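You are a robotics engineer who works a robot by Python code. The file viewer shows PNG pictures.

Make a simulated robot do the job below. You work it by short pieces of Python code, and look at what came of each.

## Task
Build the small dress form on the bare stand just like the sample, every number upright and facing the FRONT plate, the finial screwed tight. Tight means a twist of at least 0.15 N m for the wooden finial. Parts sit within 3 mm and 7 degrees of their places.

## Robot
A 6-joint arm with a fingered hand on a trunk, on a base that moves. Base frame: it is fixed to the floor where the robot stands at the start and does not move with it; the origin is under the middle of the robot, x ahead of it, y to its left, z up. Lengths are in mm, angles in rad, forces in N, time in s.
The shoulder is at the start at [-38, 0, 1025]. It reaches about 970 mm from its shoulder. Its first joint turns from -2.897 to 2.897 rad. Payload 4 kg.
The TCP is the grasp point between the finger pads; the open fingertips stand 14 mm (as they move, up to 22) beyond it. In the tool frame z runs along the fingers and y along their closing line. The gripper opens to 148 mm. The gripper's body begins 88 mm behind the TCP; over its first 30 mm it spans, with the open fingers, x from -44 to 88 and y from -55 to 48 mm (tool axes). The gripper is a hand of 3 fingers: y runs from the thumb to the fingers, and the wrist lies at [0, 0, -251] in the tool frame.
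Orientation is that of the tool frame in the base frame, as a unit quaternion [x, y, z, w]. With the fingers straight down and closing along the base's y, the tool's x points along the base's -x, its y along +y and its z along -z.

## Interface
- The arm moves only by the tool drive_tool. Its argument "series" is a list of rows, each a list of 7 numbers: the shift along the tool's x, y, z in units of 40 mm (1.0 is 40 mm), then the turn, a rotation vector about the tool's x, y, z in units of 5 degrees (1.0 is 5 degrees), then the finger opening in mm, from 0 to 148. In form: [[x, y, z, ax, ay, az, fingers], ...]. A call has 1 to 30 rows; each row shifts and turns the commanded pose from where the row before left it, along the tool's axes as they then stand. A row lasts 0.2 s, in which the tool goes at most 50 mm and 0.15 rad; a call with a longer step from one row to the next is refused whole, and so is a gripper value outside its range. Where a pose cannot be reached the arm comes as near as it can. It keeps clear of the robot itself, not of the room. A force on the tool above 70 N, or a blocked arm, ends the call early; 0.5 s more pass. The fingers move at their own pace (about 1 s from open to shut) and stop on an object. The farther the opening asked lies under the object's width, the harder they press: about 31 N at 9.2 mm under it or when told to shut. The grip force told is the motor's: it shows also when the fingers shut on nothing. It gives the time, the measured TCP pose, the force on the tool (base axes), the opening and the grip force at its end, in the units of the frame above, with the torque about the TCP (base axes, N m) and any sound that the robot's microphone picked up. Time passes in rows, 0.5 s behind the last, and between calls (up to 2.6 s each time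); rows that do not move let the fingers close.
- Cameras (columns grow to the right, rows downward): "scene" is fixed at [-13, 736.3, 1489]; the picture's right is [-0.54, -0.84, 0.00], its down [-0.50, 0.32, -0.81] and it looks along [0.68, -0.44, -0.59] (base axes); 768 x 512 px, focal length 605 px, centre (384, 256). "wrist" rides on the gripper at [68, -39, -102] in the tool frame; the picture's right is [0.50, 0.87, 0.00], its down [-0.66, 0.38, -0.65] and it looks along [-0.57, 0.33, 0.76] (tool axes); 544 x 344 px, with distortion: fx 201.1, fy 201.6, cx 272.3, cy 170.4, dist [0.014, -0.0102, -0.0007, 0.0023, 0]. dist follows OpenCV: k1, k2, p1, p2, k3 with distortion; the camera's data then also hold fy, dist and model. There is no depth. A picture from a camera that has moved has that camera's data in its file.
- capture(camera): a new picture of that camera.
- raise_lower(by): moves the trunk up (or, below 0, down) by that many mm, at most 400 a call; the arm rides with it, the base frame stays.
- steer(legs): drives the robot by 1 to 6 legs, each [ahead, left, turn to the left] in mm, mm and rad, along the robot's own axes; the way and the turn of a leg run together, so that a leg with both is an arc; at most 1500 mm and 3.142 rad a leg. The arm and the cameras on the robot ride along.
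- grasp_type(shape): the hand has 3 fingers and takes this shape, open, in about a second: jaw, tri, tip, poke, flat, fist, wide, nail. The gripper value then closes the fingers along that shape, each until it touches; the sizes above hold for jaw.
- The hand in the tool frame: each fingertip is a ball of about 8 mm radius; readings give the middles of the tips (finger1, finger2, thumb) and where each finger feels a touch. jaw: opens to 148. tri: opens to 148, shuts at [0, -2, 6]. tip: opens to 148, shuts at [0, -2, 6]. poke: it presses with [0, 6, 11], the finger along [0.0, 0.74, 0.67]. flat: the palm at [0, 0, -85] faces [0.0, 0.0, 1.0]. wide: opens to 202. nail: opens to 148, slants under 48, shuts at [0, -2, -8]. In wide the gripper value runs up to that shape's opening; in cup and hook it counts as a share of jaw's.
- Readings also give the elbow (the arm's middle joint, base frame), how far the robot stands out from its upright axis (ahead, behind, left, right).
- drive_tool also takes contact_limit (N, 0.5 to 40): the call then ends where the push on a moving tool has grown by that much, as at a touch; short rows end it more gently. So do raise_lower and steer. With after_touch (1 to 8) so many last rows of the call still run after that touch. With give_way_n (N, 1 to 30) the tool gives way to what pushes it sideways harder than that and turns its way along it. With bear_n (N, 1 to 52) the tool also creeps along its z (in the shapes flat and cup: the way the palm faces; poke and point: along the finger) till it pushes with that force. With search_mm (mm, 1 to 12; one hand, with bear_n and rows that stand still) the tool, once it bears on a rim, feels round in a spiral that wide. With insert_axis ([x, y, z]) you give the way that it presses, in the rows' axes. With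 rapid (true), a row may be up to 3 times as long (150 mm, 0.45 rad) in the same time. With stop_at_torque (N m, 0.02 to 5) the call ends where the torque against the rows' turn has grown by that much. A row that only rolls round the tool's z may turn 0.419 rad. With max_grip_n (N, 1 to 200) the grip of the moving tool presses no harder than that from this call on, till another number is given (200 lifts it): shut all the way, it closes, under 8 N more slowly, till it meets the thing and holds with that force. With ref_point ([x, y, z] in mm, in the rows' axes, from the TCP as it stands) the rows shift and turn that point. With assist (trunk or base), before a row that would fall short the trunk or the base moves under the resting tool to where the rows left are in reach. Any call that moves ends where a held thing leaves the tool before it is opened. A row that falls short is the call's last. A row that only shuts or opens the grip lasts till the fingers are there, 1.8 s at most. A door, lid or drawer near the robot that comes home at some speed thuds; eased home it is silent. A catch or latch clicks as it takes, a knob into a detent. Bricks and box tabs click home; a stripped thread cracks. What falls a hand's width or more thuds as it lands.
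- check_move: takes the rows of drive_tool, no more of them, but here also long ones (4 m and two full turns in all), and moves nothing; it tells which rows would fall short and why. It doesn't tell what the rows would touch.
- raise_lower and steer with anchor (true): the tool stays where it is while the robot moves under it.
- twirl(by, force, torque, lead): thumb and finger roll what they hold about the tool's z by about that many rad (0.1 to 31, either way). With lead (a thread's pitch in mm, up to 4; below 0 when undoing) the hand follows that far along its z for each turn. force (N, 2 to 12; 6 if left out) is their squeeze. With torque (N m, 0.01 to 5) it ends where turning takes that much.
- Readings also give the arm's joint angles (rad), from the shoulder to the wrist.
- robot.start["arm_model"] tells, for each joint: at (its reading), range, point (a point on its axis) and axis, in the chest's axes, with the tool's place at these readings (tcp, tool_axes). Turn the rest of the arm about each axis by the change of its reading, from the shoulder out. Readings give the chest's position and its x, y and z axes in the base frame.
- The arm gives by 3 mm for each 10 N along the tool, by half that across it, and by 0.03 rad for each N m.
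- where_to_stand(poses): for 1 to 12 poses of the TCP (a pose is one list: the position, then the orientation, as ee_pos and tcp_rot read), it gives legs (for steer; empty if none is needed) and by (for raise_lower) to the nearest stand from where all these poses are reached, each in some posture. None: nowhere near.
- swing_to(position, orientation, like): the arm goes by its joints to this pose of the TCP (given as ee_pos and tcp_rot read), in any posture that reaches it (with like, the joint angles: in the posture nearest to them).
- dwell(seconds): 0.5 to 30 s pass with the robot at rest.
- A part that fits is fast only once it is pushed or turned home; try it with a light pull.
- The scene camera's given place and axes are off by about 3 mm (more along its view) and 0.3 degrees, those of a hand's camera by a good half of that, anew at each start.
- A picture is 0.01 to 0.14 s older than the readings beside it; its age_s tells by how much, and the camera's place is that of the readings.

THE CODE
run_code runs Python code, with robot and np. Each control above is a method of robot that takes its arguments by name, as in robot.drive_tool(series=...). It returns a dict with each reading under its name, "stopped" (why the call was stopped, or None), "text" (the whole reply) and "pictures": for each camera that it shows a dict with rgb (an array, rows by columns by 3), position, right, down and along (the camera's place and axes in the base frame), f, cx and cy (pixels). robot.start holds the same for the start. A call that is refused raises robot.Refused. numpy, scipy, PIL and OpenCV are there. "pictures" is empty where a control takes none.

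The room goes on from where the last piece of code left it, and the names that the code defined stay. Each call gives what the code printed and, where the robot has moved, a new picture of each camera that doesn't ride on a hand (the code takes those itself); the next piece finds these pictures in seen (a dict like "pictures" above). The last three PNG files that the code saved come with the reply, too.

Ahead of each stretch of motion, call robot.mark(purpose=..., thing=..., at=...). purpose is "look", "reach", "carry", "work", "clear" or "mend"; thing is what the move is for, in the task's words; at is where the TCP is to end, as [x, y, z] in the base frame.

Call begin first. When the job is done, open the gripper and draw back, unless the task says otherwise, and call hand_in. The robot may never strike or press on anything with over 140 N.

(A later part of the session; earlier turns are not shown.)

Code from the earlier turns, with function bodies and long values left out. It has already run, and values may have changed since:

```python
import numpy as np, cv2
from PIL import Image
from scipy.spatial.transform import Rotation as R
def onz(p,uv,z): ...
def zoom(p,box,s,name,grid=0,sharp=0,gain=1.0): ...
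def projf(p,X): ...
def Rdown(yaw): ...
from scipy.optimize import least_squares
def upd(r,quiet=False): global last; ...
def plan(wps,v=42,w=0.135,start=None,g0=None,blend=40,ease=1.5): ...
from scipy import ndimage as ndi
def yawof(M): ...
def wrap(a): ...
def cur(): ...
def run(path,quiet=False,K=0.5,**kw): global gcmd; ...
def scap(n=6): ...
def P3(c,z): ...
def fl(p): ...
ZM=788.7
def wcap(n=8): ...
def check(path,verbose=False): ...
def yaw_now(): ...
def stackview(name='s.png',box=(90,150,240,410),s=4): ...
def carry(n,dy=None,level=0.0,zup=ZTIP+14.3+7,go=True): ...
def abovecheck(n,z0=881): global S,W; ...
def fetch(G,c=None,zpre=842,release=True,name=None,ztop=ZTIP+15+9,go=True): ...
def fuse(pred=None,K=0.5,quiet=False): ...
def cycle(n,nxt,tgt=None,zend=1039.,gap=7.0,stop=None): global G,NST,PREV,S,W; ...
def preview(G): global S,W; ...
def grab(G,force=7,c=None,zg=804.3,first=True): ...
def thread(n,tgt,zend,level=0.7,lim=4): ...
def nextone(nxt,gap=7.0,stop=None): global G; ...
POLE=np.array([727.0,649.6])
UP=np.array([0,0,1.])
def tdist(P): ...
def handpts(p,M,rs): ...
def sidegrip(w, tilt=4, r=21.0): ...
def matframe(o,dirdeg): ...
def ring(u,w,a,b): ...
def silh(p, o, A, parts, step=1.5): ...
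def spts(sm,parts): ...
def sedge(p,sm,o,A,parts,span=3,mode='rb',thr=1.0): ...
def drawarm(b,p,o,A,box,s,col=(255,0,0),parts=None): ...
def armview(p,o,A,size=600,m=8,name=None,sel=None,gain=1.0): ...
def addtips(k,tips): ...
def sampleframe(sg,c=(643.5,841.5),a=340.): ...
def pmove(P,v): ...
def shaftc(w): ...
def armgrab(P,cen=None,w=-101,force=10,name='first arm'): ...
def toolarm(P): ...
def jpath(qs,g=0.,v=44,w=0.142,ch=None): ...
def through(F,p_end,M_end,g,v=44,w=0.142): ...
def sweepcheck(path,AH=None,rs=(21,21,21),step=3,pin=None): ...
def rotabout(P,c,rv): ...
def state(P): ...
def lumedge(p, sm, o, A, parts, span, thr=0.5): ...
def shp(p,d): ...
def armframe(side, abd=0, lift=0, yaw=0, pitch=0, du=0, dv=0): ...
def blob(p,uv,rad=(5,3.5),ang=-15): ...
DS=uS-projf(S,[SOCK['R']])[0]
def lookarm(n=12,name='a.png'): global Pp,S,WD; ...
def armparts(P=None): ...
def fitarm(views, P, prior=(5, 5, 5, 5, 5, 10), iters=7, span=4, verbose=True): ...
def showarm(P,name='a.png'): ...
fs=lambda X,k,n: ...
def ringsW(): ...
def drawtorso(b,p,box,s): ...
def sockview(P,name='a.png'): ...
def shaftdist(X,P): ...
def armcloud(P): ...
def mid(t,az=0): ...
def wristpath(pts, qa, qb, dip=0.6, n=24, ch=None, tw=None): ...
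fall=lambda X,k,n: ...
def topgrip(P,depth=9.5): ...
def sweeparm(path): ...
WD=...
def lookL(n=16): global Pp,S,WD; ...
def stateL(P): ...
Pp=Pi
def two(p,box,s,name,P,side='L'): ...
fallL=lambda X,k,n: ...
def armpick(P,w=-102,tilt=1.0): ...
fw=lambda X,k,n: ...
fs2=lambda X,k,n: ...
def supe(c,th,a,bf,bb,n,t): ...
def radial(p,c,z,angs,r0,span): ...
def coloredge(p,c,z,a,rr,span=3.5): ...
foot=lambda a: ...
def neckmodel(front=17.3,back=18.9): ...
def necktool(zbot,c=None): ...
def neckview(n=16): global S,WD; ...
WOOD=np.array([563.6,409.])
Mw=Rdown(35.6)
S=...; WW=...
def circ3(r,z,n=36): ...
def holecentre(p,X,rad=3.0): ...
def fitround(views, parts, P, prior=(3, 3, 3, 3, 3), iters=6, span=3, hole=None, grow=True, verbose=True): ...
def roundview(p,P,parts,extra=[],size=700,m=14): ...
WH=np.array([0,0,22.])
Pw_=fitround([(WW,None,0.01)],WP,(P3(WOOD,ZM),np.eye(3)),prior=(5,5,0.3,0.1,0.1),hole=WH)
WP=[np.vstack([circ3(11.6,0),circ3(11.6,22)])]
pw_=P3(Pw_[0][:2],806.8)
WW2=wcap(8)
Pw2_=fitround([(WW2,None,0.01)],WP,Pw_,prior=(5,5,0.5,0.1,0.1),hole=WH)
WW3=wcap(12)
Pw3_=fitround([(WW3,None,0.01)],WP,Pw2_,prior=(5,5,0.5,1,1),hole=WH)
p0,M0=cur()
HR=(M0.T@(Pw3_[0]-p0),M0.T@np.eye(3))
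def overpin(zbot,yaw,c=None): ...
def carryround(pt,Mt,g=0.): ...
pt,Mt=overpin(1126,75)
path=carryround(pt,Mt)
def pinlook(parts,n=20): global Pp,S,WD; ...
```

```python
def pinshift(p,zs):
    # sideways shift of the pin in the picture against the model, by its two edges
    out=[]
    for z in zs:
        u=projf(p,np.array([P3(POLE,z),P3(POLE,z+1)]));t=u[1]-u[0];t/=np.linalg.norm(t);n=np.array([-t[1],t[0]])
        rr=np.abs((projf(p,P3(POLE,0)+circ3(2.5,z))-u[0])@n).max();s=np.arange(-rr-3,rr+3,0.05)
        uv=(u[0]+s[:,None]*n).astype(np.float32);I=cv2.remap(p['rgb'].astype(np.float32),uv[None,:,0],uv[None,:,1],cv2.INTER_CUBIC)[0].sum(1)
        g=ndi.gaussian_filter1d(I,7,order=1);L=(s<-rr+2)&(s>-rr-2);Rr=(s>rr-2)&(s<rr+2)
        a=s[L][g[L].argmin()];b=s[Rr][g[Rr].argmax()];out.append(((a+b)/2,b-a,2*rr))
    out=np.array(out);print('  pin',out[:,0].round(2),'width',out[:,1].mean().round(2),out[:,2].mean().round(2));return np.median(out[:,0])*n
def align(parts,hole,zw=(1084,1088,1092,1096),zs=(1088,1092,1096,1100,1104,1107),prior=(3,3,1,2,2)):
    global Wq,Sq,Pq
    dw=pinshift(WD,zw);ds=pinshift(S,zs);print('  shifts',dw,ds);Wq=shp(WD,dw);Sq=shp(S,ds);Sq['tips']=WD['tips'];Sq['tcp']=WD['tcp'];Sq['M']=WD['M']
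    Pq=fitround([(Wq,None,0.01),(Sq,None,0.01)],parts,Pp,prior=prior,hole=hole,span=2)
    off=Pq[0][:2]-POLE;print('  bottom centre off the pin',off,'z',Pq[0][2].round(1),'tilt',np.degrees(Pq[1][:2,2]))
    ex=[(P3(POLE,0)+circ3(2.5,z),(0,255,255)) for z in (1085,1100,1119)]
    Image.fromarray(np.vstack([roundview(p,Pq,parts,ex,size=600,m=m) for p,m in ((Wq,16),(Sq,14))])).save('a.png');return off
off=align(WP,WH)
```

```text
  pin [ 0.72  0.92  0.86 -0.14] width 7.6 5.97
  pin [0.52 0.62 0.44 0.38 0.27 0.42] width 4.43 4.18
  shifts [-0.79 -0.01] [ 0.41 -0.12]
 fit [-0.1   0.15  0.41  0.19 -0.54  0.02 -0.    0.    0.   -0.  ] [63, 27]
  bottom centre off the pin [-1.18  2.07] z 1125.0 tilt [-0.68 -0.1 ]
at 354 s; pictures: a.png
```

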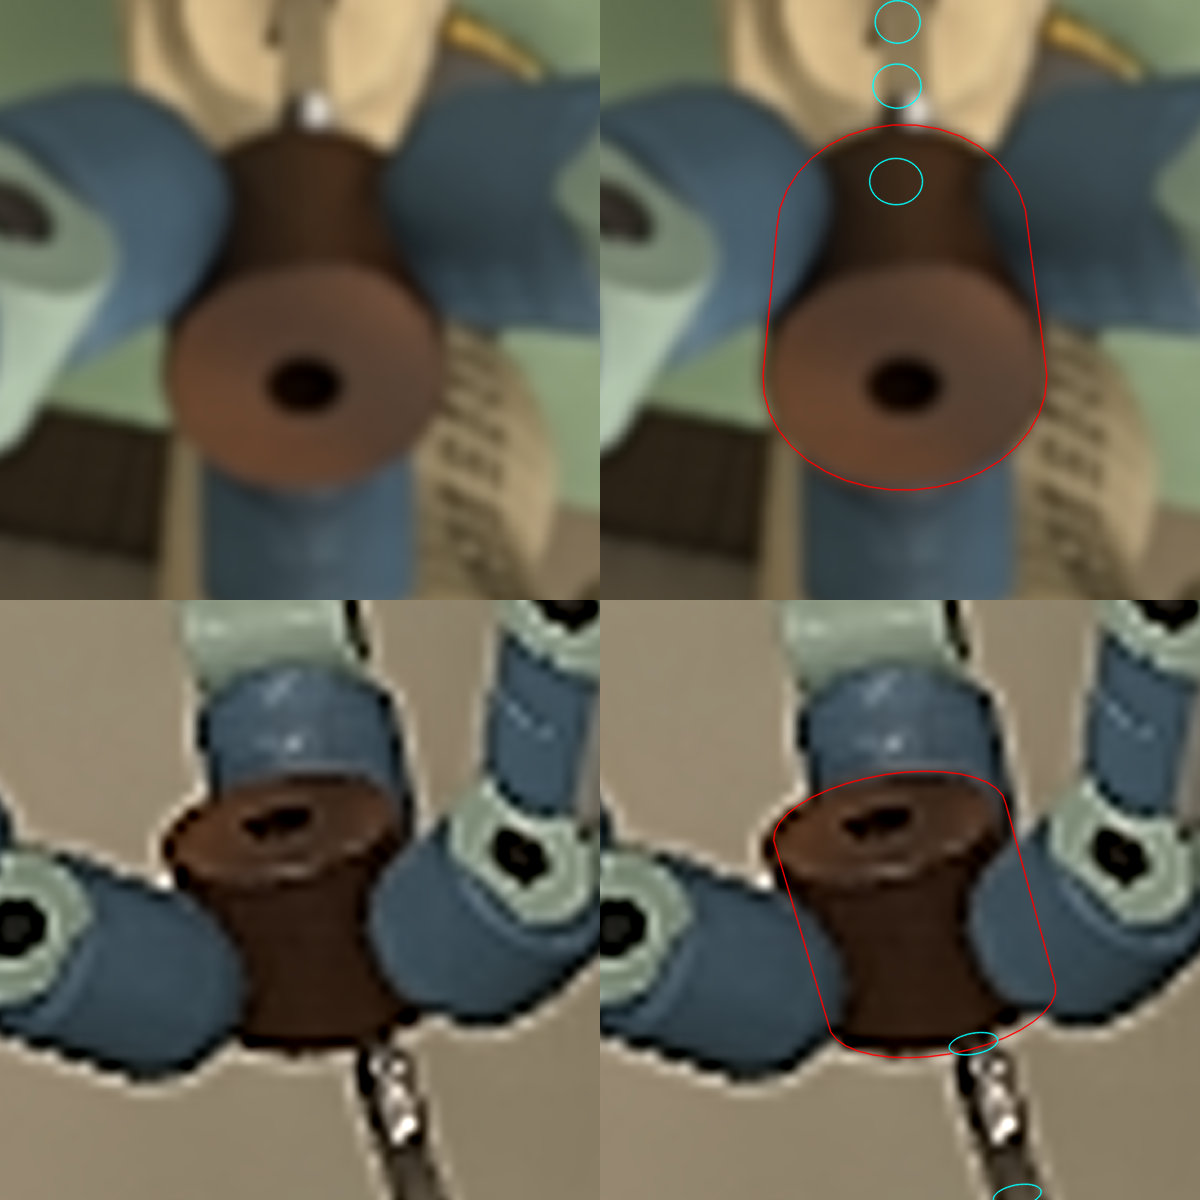

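```python
def sideoff(views,Xtop,rad=3.0):
    A=[];b=[]
    for p,uv in views:
        d=P3(POLE,0)[:2]-p['position'][:2];L=np.linalg.norm(d);d/=L;n=np.array([-d[1],d[0]])
        X=onz(p,uv,Xtop[2]).ravel();ray=X-p['position'];X=p['position']+ray*L/(ray[:2]@d);A.append(n);b.append((X[:2]-POLE)@n);print('   side %.2f mm along az %.0f, height at the pin %.1f'%(b[-1],np.degrees(np.arctan2(n[1],n[0])),X[2]))
    return np.linalg.solve(np.array(A),np.array(b))
dw=pinshift(WD,(1097,1098,1099,1100,1101));ds=pinshift(S,(1088,1092,1096,1100,1104,1107));print(dw,ds)
Xt=Pp[0]+Pp[1]@WH
off=sideoff([(shp(WD,dw),holecentre(WD,Xt)),(shp(S,ds),holecentre(S,Xt+[0,1,0]))],Xt);print(off)
print(WD['rgb'][96:116,262:283].astype(float).mean(2).round().astype(int))
```

```text
pin [-0.13 -0.12 -0.16 -0.27 -0.46] width 6.56 6.22
  pin [0.52 0.62 0.44 0.38 0.27 0.42] width 4.43 4.18
[0.16 0.  ] [ 0.41 -0.12]
   side 0.32 mm along az -165, height at the pin 1150.0
   side 2.68 mm along az 83, height at the pin 1143.5
[-1.06  2.82]
[[163 178 184 186 188 190 190 190 190 191 193 194 194 196 197 198 197 197 197 198 199]
 [170 178 181 182 184 186 187 187 188 190 192 193 193 194 196 197 197 197 197 197 199]
 [171 175 177 178 180 183 184 184 185 187 190 192 192 193 194 195 196 196 196 197 198]
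 [168 171 172 173 175 178 179 179 176 172 174 179 182 186 190 192 193 194 194 195 197]
 [164 165 166 167 169 171 172 170 158 140 134 141 150 161 170 176 181 187 191 193 195]
 [160 161 162 162 162 164 165 161 141 108  88  92 102 113 122 132 153 177 188 192 194]
 [159 159 159 159 158 158 158 152 130  96  74  71  72  73  73  89 131 170 187 190 192]
 [160 159 158 157 154 153 151 143 122 102  96  94  89  81  66  79 128 170 185 187 189]
 [161 160 158 154 150 147 143 131 112 109 120 125 124 113  89  89 133 170 182 183 184]
 [163 161 157 151 146 142 136 120  98 100 120 133 140 134 107 103 141 171 180 181 183]
 [166 163 158 151 144 140 132 113  87  87 106 120 133 135 110 112 150 175 181 182 183]
 [170 167 161 152 144 139 129 108  85  85  96 107 126 135 112 118 157 176 181 181 183]
 [173 169 162 152 144 138 127 106  88  89  95 102 120 127 109 124 159 174 178 180 182]
 [173 169 162 152 143 136 125 105  93  95  98 101 107 105 101 131 160 171 175 179 181]
 [172 168 161 152 144 136 123 105  98 100 102 104 103  94 104 141 164 172 176 180 183]
 [172 168 163 154 146 137 121 106 102 104 105 107 106 101 114 149 169 174 179 182 185]
 [174 170 165 156 149 137 119 106 106 106 107 109 111 111 127 155 171 175 179 182 185]
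 [174 171 165 158 150 136 115 107 109 109 109 111 116 124 141 160 170 173 178 181 184]
 [174 170 166 160 152 134 110 106 111 111 111 113 119 134 153 165 169 173 177 181 184]
 [175 171 168 162 153 128 100 102 111 112 111 113 121 139 160 170 171 174 177 181 184]]
at 354 s; pictures: none, as the robot has not moved
```

```python
p0,M0=cur();p1=p0+[1.0,-2.9,-2.0]
r=run([(p0+[0.6,-1.8,-0.6],M0,0.),(p1,M0,0.)],K=0.0)
def offnow(parts,hole,zw=(1097,1098,1099,1100,1101),zs=(1088,1092,1096,1100,1104,1107),guess=(0,0,0)):
    pinlook(parts);dw=pinshift(WD,zw);ds=pinshift(S,zs);Xt=Pp[0]+Pp[1]@hole
    off=sideoff([(shp(WD,dw),holecentre(WD,Xt)),(shp(S,ds),holecentre(S,Xt+np.array(guess)))],Xt);print('  off',off);return off
off=offnow(WP,WH)
```

```text
time_s=354.7; stopped=None; ee_pos=[727.9, 648.1, 1141.6]; ft_force=[1.2, 0.1, 0.4]; wrist_torque=[-0.01, -0.01, 0.02]; gripper_width=19.8; grasp_force=12.2; fingertips=[[14.1, 7.6, 5.8], [-15.6, 8.5, 5.6], [0.3, -16.7, 5.2]]; joint angles=[-0.73, 0.578, 0.0, 0.627, -0.131, 1.794, -2.194]
    {'touch': [[8.7, 5.6, 5.8], [-10.3, 5.2, 6.1], [-1.9, -12.3, 4.9]], "joints allow a turn about the tool's z of": [5.061, -0.698]}
   off plan [ 1.24 -0.35  1.02] [-0.02 -0.12 -0.02]
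  pin [-1.14 -1.08 -1.3  -1.34 -1.25] width 6.53 6.2
  pin [0.52 0.62 0.46 0.38 0.3  0.39] width 4.44 4.18
   side -0.59 mm along az -165, height at the pin 1144.1
   side 0.59 mm along az 83, height at the pin 1141.8
  off [0.47 0.54]
at 355 s; pictures: scene, b.png, c.png
```

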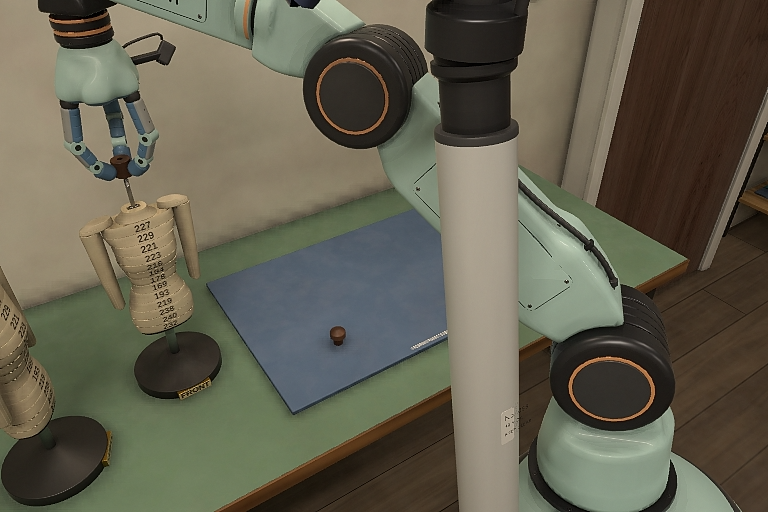

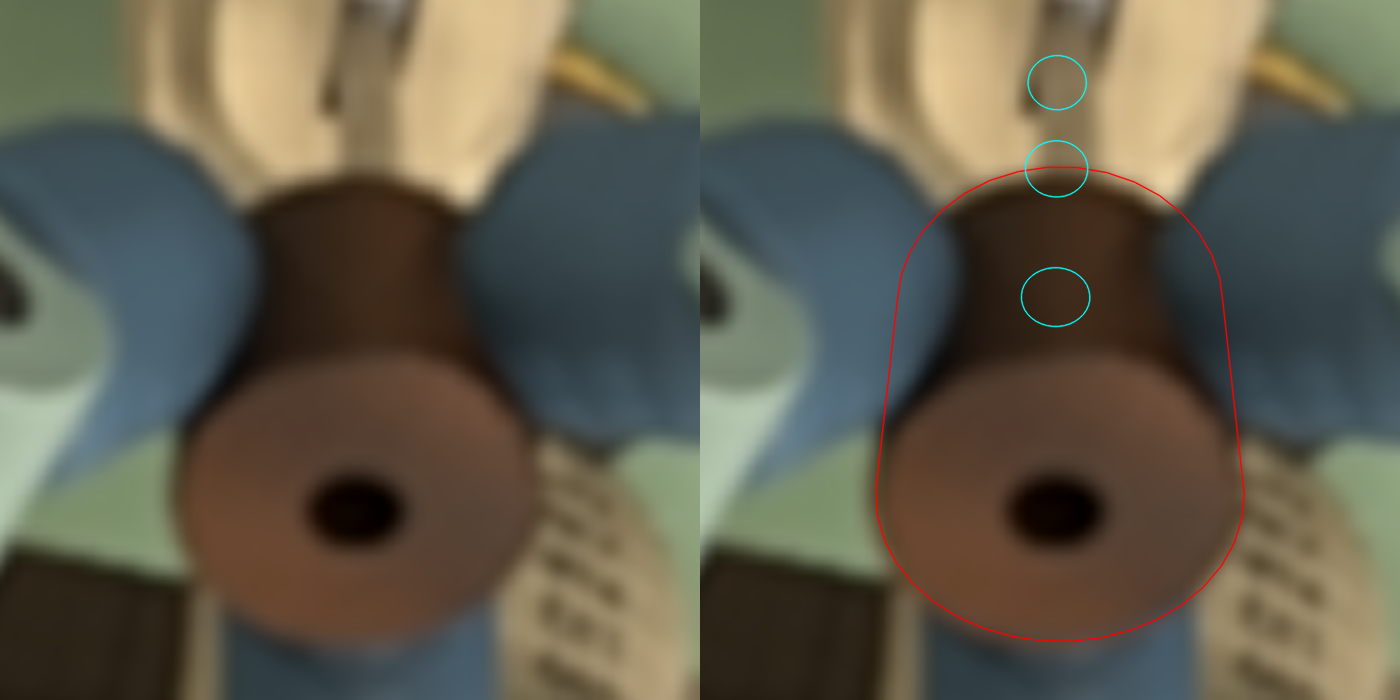

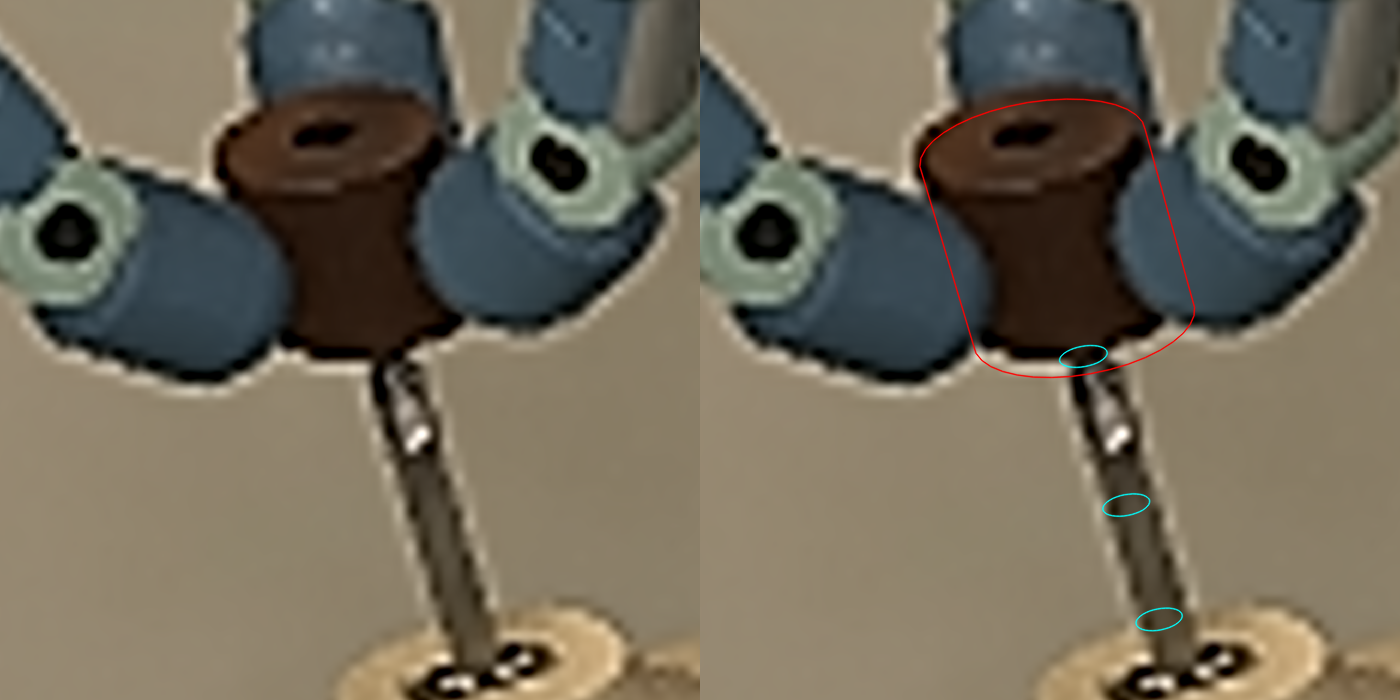

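```python
p0,M0=cur();p1=p0+[-0.7,-0.5,0]
r=run([(p1-UP*d,M0,0.) for d in (1,3,5,7.5,11,16,23,31,38,43,46,48.5)],K=0.3,contact_limit=3.5)
pinlook(WP);print(Pp[0])
```

```text
time_s=358.1; stopped=stopped in row 12: the force on the tool changed by as much as was asked; the commanded pose now lies on the row's line, as far along as the tool got; ee_pos=[726.8, 646.5, 1096.2]; ft_force=[0.3, 1.2, 1.7]; wrist_torque=[-0.01, 0.01, 0.01]; gripper_width=19.7; grasp_force=11.5; fingertips=[[14.3, 7.2, 4.5], [-14.9, 8.9, 6.2], [-0.2, -15.6, 5.4]]; joint angles=[-0.719, 0.513, 0.0, 0.878, -0.126, 1.607, -2.182]
    {'touch': [[7.4, 7.1, 4.9], [-10.3, 6.8, 5.6], [-2.0, -11.2, 4.8]], "joints allow a turn about the tool's z of": [5.061, -0.698], 'stopped in row 12': "the force on the tool changed by as much as was asked; the commanded pose now lies on the row's line, as far along as the tool got"}
[ 727.21  646.39 1077.93]
at 358 s; pictures: scene, b.png, c.png
```

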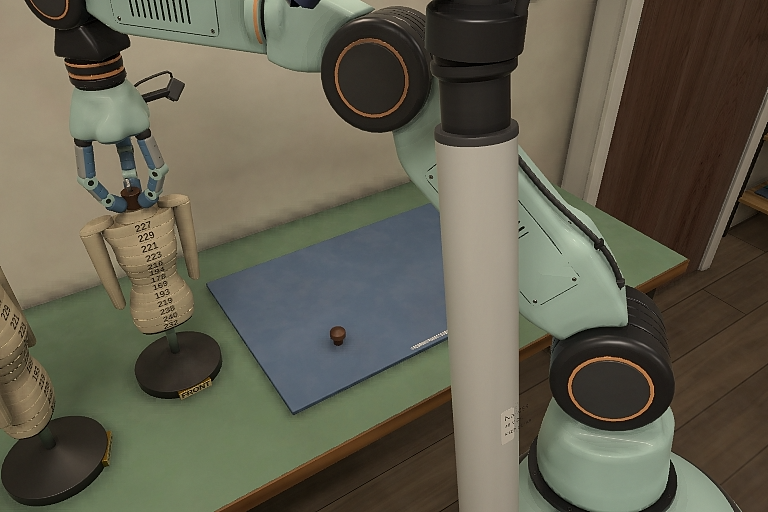

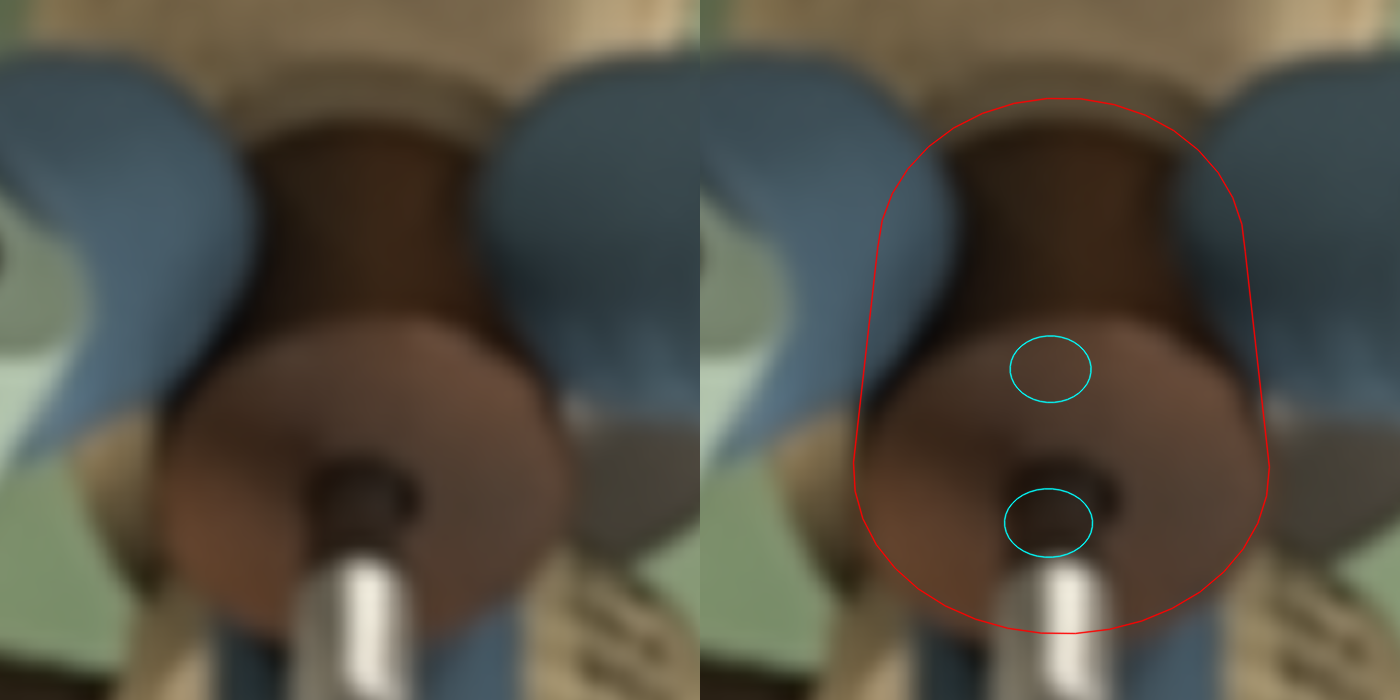

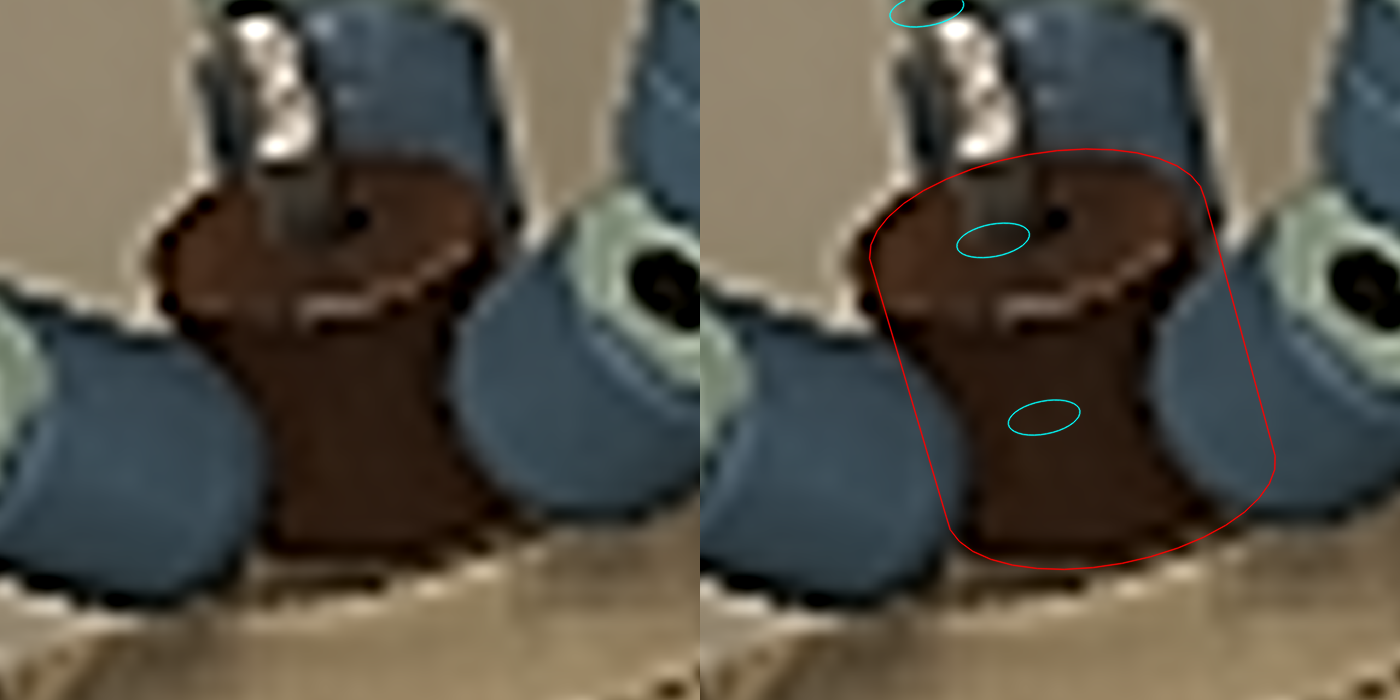

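```python
p0,M0=cur();y0=yawof(M0)
BR=np.array([569,166.3]);Mb=Rdown(18);preb=P3(BR,842)
wps=[(p0+[0,0,48],M0,40,14),(np.array([685,575,1135.]),Rdown(y0-6),42,60),(P3(BR+[6,22],895),Mb,46,45),(preb,Mb,48)]
pb=p0+[0,1,6]
path=plan(wps,start=(pb,M0),g0=40,ease=1.2);ok=check(path);sweepcheck(path[:5],rs=(28,28,28),step=1)
if ok:
    robot.mark(purpose='clear',thing='wooden neck',at=fl(p0+[0,0,48]))
    r=run([(p0,M0,40.),(pb,M0,40.)],K=0.3)
    robot.mark(purpose='reach',thing='brass ring',at=fl(preb))
    r=run(plan(wps,ease=1.2),K=0.7)
    WBr=wcap(16);S=shp(scap(20),DS);zoom(S,(85,165,185,245),12,'c.png',sharp=0.5)
    BP=[np.vstack([circ3(14.5,0),circ3(14.5,7.8)])];BH=np.array([0,0,7.8])
    Pb_=fitround([(WBr,None,0.01)],BP,(P3(BR,ZM),np.eye(3)),prior=(5,5,0.3,0.1,0.1),hole=BH);print(Pb_[0])
    Image.fromarray(roundview(WBr,Pb_,BP,[(Pb_[0]+circ3(3,7.8),(0,255,255)),(Pb_[0]+circ3(14.5,7.8),(0,255,255))])).save('a.png')
```

```text
rows 17 ik err 0.0 q end [ 0.37  0.12  0.    2.32  0.13  0.53 -2.37] max dq 0.25
[ 727.  647. 1122.] fingers: low 1116 form 14 | camera 107 | body 83 [-0.72  0.54  0.76 -0.13  1.7  -2.19]
[ 715.  626. 1142.] fingers: low 1136 form 15 | camera 134 | body 105 [-0.71  0.46  0.84 -0.13  1.7  -2.17]
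[ 696.  591. 1136.] fingers: low 1130 form 37 | camera 154 | body 111 [-0.68  0.31  1.09 -0.12  1.59 -2.14]
[ 681.  556. 1122.] fingers: low 1116 form 50 | camera 162 | body 118 [-0.64  0.2   1.29 -0.11  1.5  -2.11]
[ 670.  522. 1102.] fingers: low 1096 form 58 | camera 172 | body 129 [-0.58  0.12  1.45 -0.1   1.41 -2.07]
time_s=359.5; stopped=None; ee_pos=[728.7, 646.8, 1101.7]; ft_force=[0.3, -0.7, 0.3]; wrist_torque=[-0.01, 0.0, -0.03]; gripper_width=41.0; grasp_force=0.0; fingertips=[[24.0, 13.8, 5.4], [-24.4, 14.4, 5.6], [0.4, -28.2, 5.8]]; joint angles=[-0.721, 0.52, 0.0, 0.848, -0.127, 1.63, -2.182]
    {"joints allow a turn about the tool's z of": [5.061, -0.698]}
   off plan [ 0.77 -0.56 -0.06] [-0.01 -0.04  0.03]
time_s=363.3; stopped=None; ee_pos=[569.3, 165.2, 843.1]; ft_force=[0.7, -0.3, 0.4]; wrist_torque=[-0.04, 0.01, -0.03]; gripper_width=47.3; grasp_force=0.0; fingertips=[[27.1, 15.1, 6.4], [-26.9, 16.8, 5.8], [0.0, -30.9, 5.7]]; joint angles=[0.368, 0.113, 0.0, 2.325, 0.134, 0.531, -2.377]
    {"joints allow a turn about the tool's z of": [5.411, -0.524]}
   off plan [ 0.17 -0.85  0.34] [0.09 0.03 0.32]
 fit [ 1.01 -0.68 -0.03  0.   -0.   -0.36 -0.   -0.  ] [114]
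[570.01 165.62 788.67]
at 363 s; pictures: scene, c.png, a.png
```

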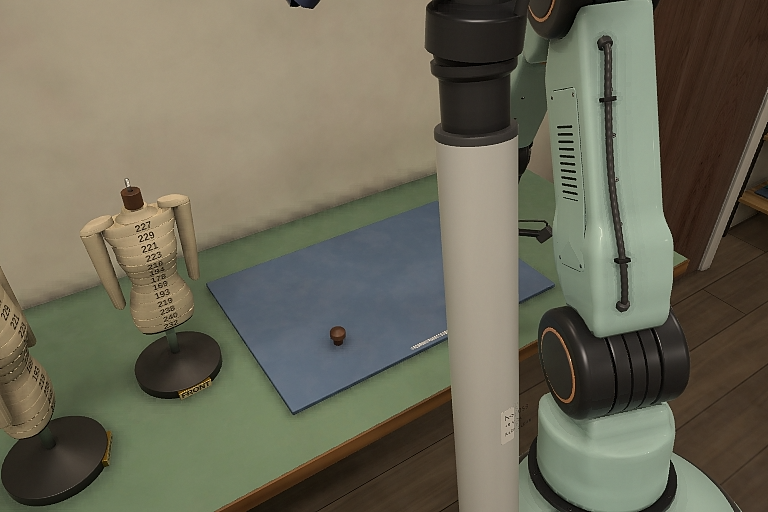

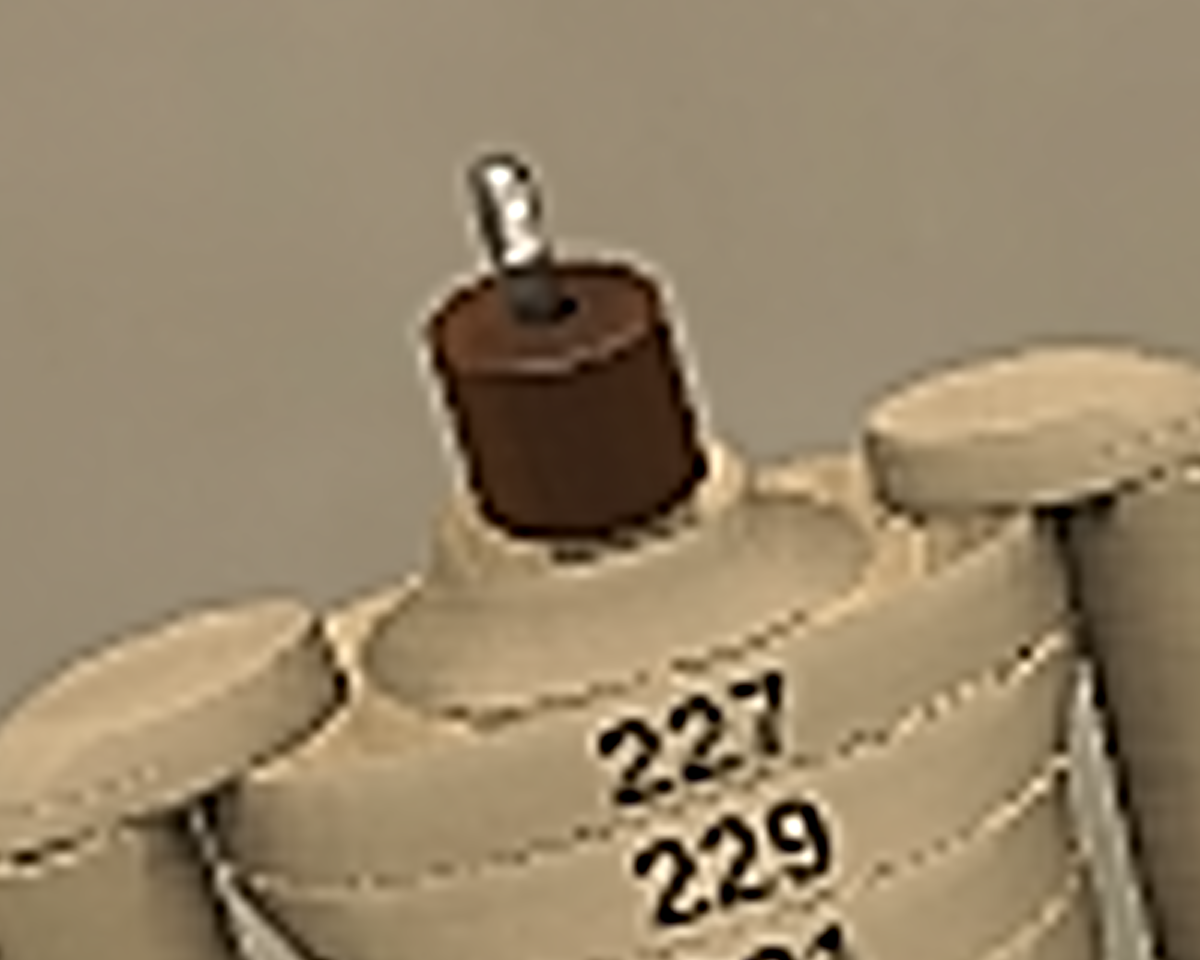

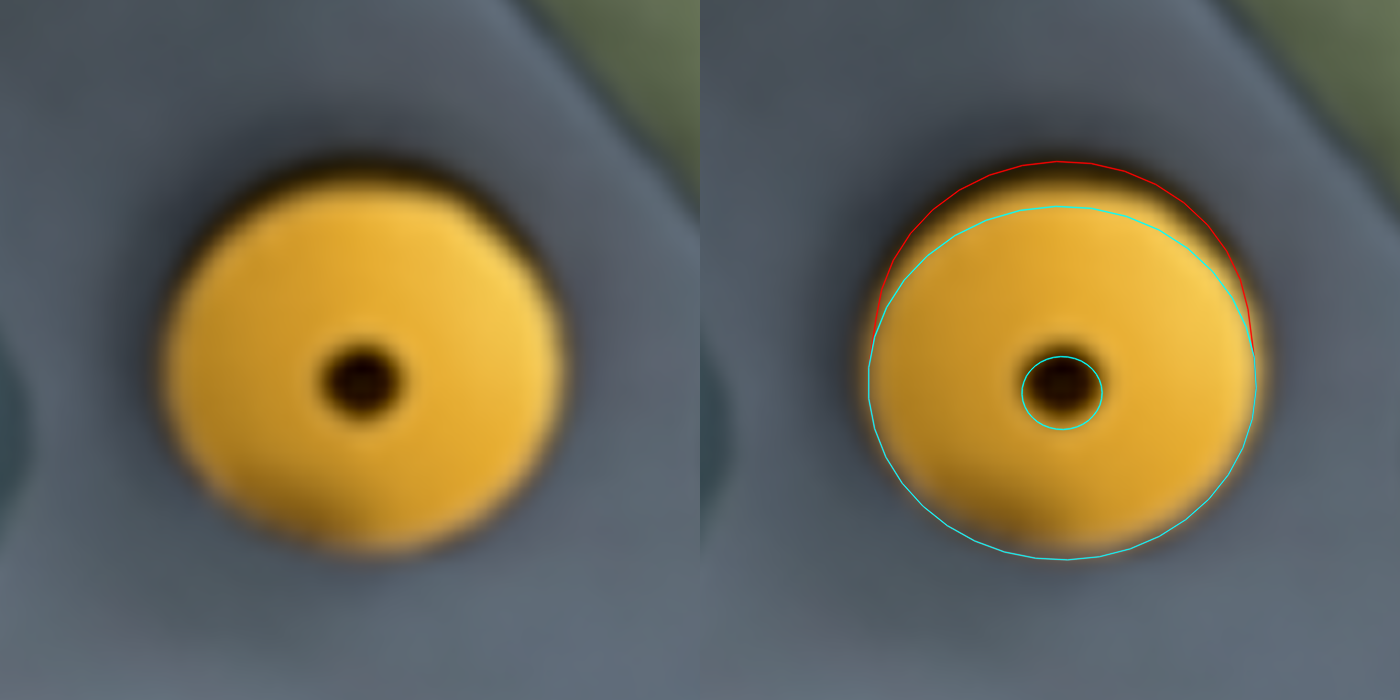

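```python
uv=holecentre(WBr,Pb_[0]+BH);cb=onz(WBr,uv,ZM+6.2).ravel()[:2];print(cb)
robot.mark(purpose='reach',thing='brass ring',at=fl(P3(cb,803)))
r=robot.grasp_type(shape='nail');upd(r);gcmd=148.
p0,M0=cur()
r=run(plan([(P3(cb,828),Mb,46,4),(P3(cb,812),Mb,41)],v=10,ease=0.5)+[(P3(cb,812),Mb,41)],K=0.3,contact_limit=3)
print(r['text'])
WB2=wcap(12);zoom(WB2,(172,70,372,230),5,'b.png',sharp=0.5)
print(onz(WB2,holecentre(WB2,P3(cb,ZM+6.2)),ZM+6.2),cur()[0])
```

```text
[570.01 165.49]
time_s=364.2; stopped=None; ee_pos=[569.7, 165.4, 843.1]; ft_force=[-0.2, -0.4, 0.5]; wrist_torque=[0.01, 0.0, -0.01]; gripper_width=143.1; grasp_force=0.1; fingertips=[[70.4, 40.1, 6.2], [-69.3, 39.9, 7.1], [0.3, -81.2, 7.0]]; joint angles=[0.368, 0.115, 0.0, 2.323, 0.136, 0.532, -2.372]
time_s=366.1; stopped=None; ee_pos=[570.6, 165.1, 811.9]; ft_force=[-0.4, 0.5, -0.6]; wrist_torque=[-0.02, -0.01, 0.01]; gripper_width=48.6; grasp_force=0.1; fingertips=[[25.4, 13.4, -8.2], [-23.9, 13.8, -9.5], [-0.1, -30.4, -5.9]]; joint angles=[0.363, 0.195, 0.0, 2.335, 0.159, 0.442, -2.393]
    {"joints allow a turn about the tool's z of": [5.411, -0.524]}
   off plan [-0.    0.47  0.26] [ 0.19  0.09 -0.06]
time_s: 366.1
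ee_pos: [570.6, 165.1, 811.9]
tcp_rot: [-0.156, 0.988, 0.001, 0.0]
ft_force: [-0.4, 0.5, -0.6]
wrist_torque: [-0.02, -0.01, 0.01]
gripper_width: 48.6
grasp_force: 0.1
shape: nail
fingertips: [[25.4, 13.4, -8.2], [-23.9, 13.8, -9.5], [-0.1, -30.4, -5.9]]
joint angles: [0.363, 0.195, 0.0, 2.335, 0.159, 0.442, -2.393]
elbow: [410.1, 248.7, 1357.5]
joints allow a turn about the tool's z of: [5.411, -0.524]
trunk travel left (down, up): [-175.0, 142.0]
robot x, y, heading: [280.8, 288.2, -0.011]
stands out: [351.0, 313.0, 352.0, 260.0]
chest position: [210.5, 290.3, 1029.7]
chest axes: [[0.9822, -0.008, -0.1875], [0.0082, 1.0, 0.0], [0.1875, -0.0015, 0.9823]]
[569.91 165.82 794.9 ] [570.01 165.63 812.08]
at 366 s; pictures: scene, b.png
```

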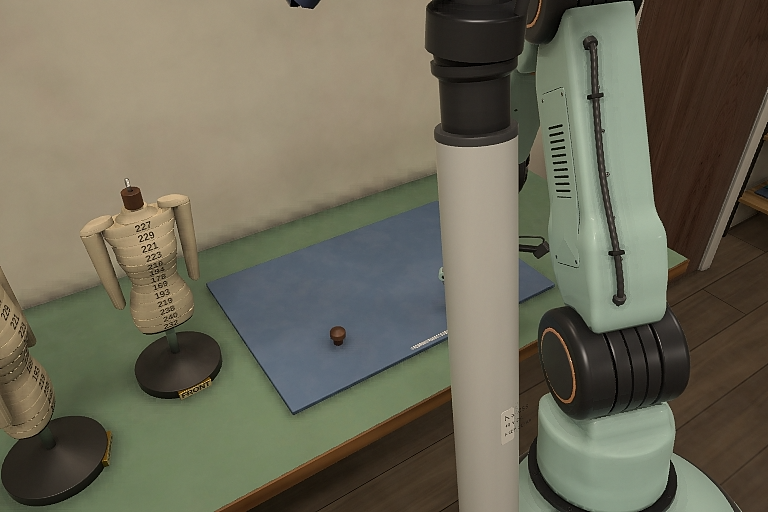

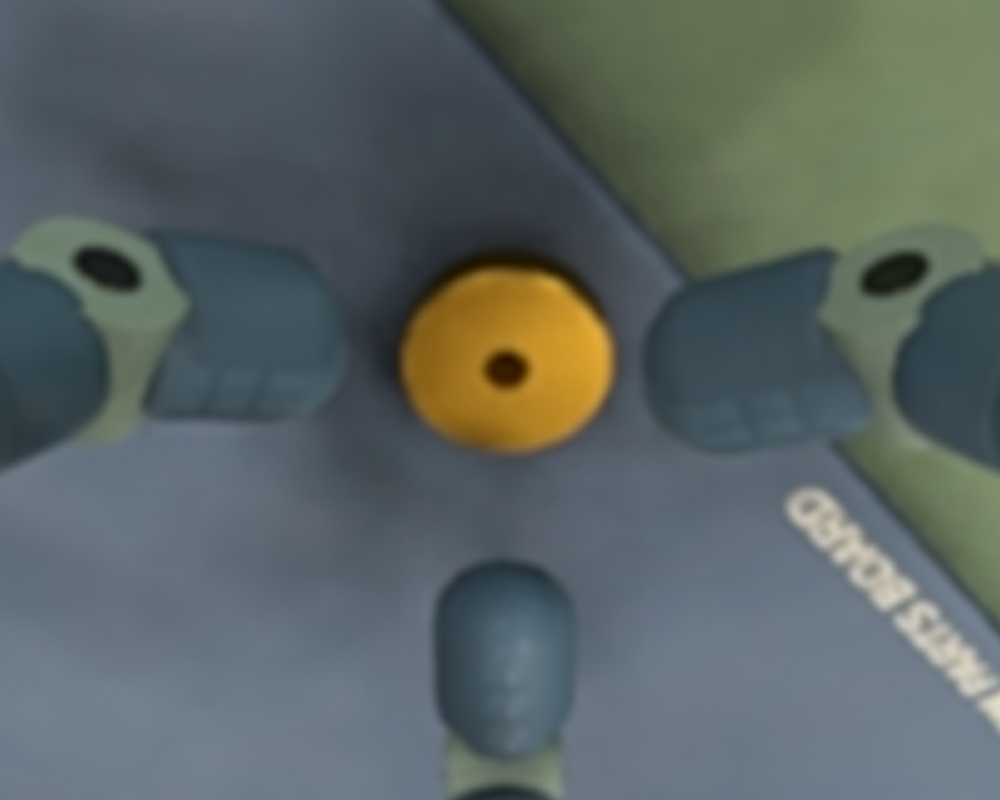

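```python
p0,M0=cur();c_b=np.array([569.8,165.9])
r=run([(P3(c_b,z),Mb,41.) for z in (806,800,796,793,791,789.5,788,786.5)],contact_limit=3,K=0.3)
print(r.get('touch'),cur()[0])
if r['stopped']:
    r=robot.drive_tool(series=[[0,0,0,0,0,0,0.]]*3,max_grip_n=5,bear_n=3);upd(r);gcmd=0.;fuse();print(r['text'][-400:])
WB3=wcap(12);zoom(WB3,(172,70,372,230),5,'b.png',sharp=0.5);
```

```text
time_s=368.5; stopped=stopped in row 8: the force on the tool changed by as much as was asked; the commanded pose now lies on the row's line, as far along as the tool got; ee_pos=[570.4, 165.9, 788.7]; ft_force=[-0.4, -0.6, 0.3]; wrist_torque=[0.01, 0.0, -0.03]; gripper_width=41.5; grasp_force=0.0; fingertips=[[24.2, 15.0, -8.8], [-25.7, 13.6, -8.0], [-0.1, -29.4, -7.8]]; joint angles=[0.358, 0.258, 0.0, 2.34, 0.183, 0.374, -2.414]
    {'touch': [None, None, [0.1, -28.8, -0.5]], "joints allow a turn about the tool's z of": [5.411, -0.524], 'stopped in row 8': "the force on the tool changed by as much as was asked; the commanded pose now lies on the row's line, as far along as the tool got"}
[None, None, [0.1, -28.8, -0.5]] [570.25 166.6  788.44]
time_s=370.1; stopped=None; ee_pos=[569.8, 165.1, 788.2]; ft_force=[-0.2, -0.4, 4.2]; wrist_torque=[-0.03, -0.01, -0.02]; gripper_width=27.0; grasp_force=5.1; fingertips=[[16.9, 9.4, -9.1], [-17.2, 10.5, -8.5], [0.0, -21.3, -9.5]]; joint angles=[0.358, 0.262, 0.0, 2.34, 0.183, 0.37, -2.416]
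    {'mean force': [-0.4, -0.33, 1.61], 'touch': [[12.8, 6.0, -8.1], [-12.7, 6.6, -7.5], [0.1, -18.0, -6.2]], "joints allow a turn about the tool's z of": [5.411, -0.524]}
angles: [0.358, 0.262, 0.0, 2.34, 0.183, 0.37, -2.416]
elbow: [431.8, 238.3, 1349.0]
joints allow a turn about the tool's z of: [5.411, -0.524]
trunk travel left (down, up): [-175.0, 142.0]
robot x, y, heading: [280.8, 288.2, -0.011]
stands out: [351.0, 313.0, 352.0, 260.0]
chest position: [210.4, 290.4, 1029.7]
chest axes: [[0.9823, -0.008, -0.1874], [0.0082, 1.0, 0.0], [0.1874, -0.0015, 0.9823]]
at 370 s; pictures: scene, b.png
```

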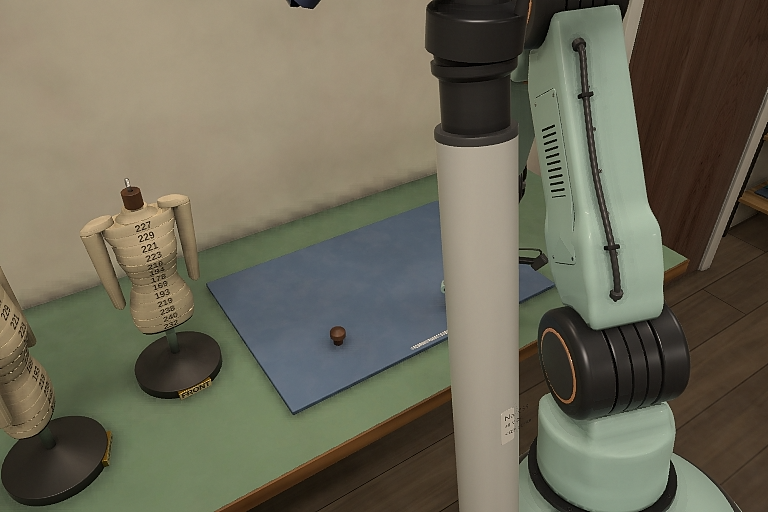

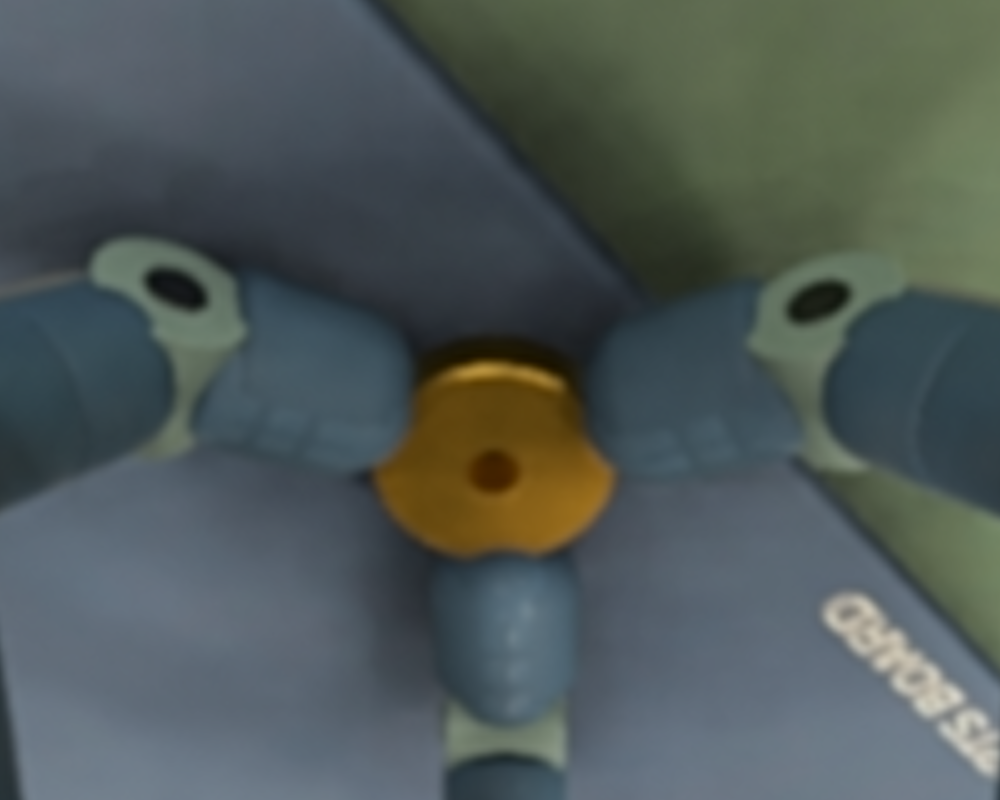

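```python
p0,M0=cur();pgrip=p0.copy()
robot.mark(purpose='carry',thing='brass ring',at=fl(P3(POLE,1099)))
r=run([(p0+[0,0,d],M0,0.) for d in (4,12,20)],K=0.5)
WB4=wcap(12);box=np.array((222,105,322,205));Image.fromarray(np.hstack([zoom(w,box,8,None,sharp=0.5) for w in (WB3,WB4)])).save('b.png')
```

```text
time_s=371.2; stopped=None; ee_pos=[570.1, 165.6, 806.4]; ft_force=[0.4, 0.9, 0.0]; wrist_torque=[-0.06, -0.01, 0.01]; gripper_width=26.4; grasp_force=5.0; fingertips=[[17.0, 8.5, -8.9], [-17.2, 10.5, -8.5], [0.0, -21.3, -9.5]]; joint angles=[0.361, 0.211, 0.0, 2.337, 0.164, 0.422, -2.398]
    {'touch': [[11.9, 4.6, -8.7], [-13.4, 5.4, -8.2], [0.1, -15.9, -10.2]], "joints allow a turn about the tool's z of": [5.411, -0.524]}
   off plan [-0.03  1.   -1.22] [0.04 0.08 0.02]
at 371 s; pictures: scene, b.png
```

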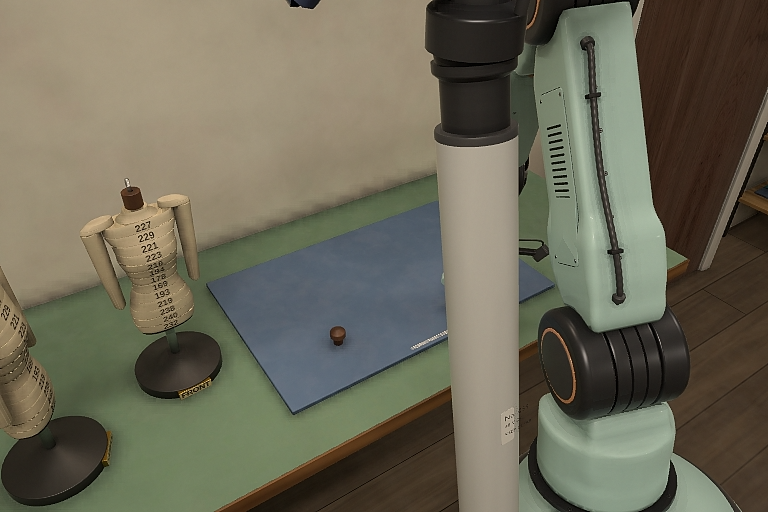

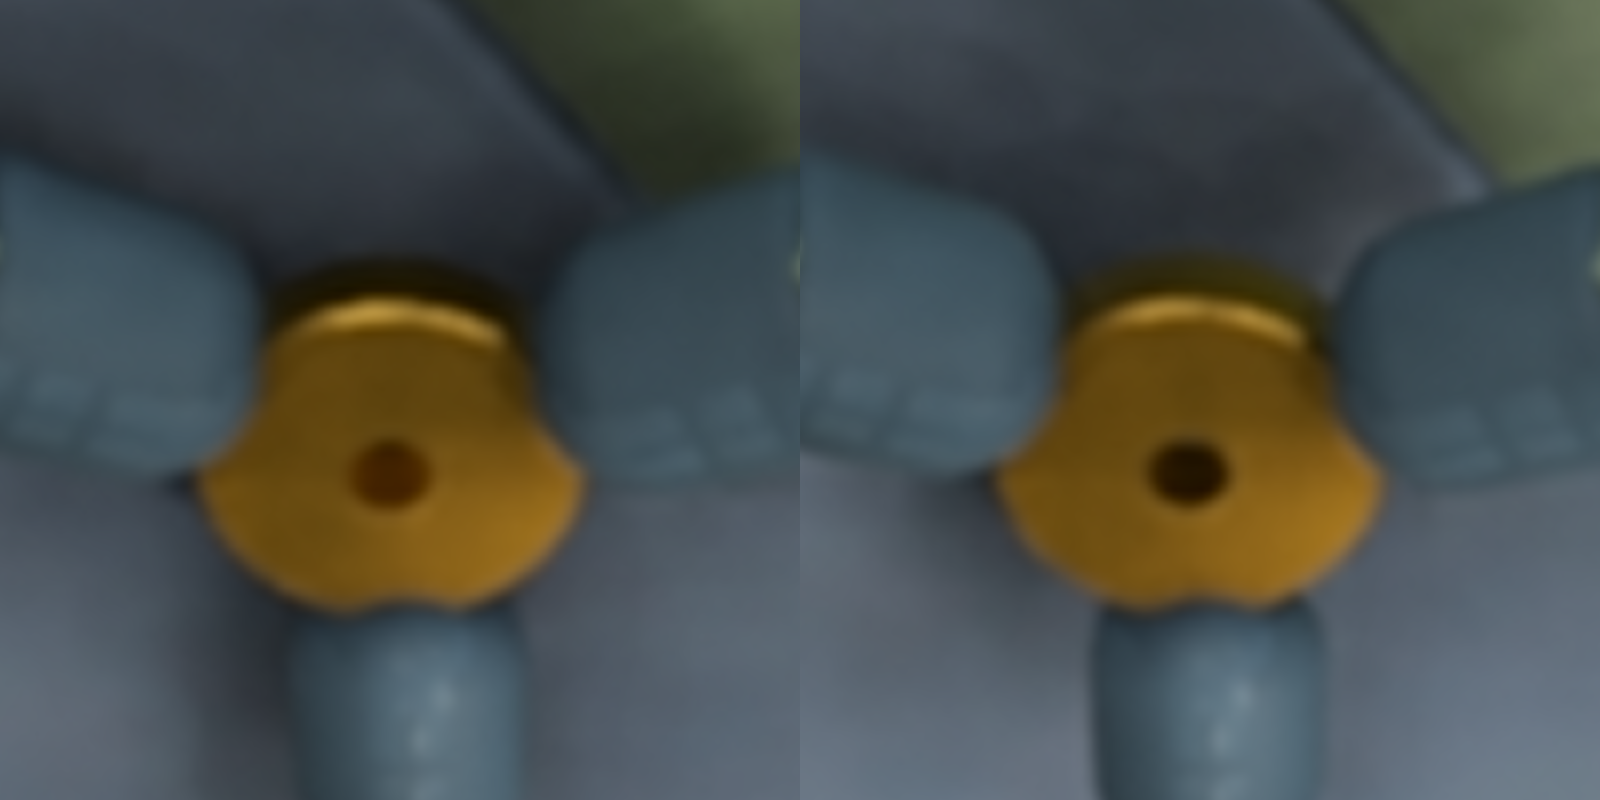

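```python
p1,M1=cur();BP=[np.vstack([circ3(14.9,0),circ3(14.9,7.2)])];BH=np.array([0,0,7.2])
X=onz(WB4,holecentre(WB4,P3(p1[:2],p1[2]+7.5)),p1[2]+7.5).ravel();HR=(M1.T@(X-BH-p1),M1.T@np.eye(3));print(HR[0])
pt,Mt=overpin(1130.5,78);path=carryround(pt,Mt)
if check(path):
    r=run(path,K=0.8);pinlook(BP)
```

```text
[ 0.58 -2.01 -0.3 ]
 lowest near pole 1130
rows 17 ik err 0.0 q end [-0.73  0.55  0.    0.71 -0.13  1.74 -2.24] max dq 0.19
time_s=375.0; stopped=None; ee_pos=[725.2, 653.3, 1127.6]; ft_force=[0.9, 0.8, -0.6]; wrist_torque=[-0.04, -0.04, -0.02]; gripper_width=25.9; grasp_force=4.4; fingertips=[[17.0, 8.5, -8.9], [-18.2, 9.4, -8.9], [0.0, -21.3, -9.5]]; joint angles=[-0.738, 0.565, 0.0, 0.691, -0.131, 1.745, -2.227]
    {'touch': [[11.9, 4.6, -9.4], [-13.5, 4.5, -9.1], [0.2, -16.1, -8.7]], "joints allow a turn about the tool's z of": [5.236, -0.698]}
   off plan [-0.47  3.7  -2.52] [-0.21  0.28 -0.39]
at 375 s; pictures: scene, b.png, c.png
```

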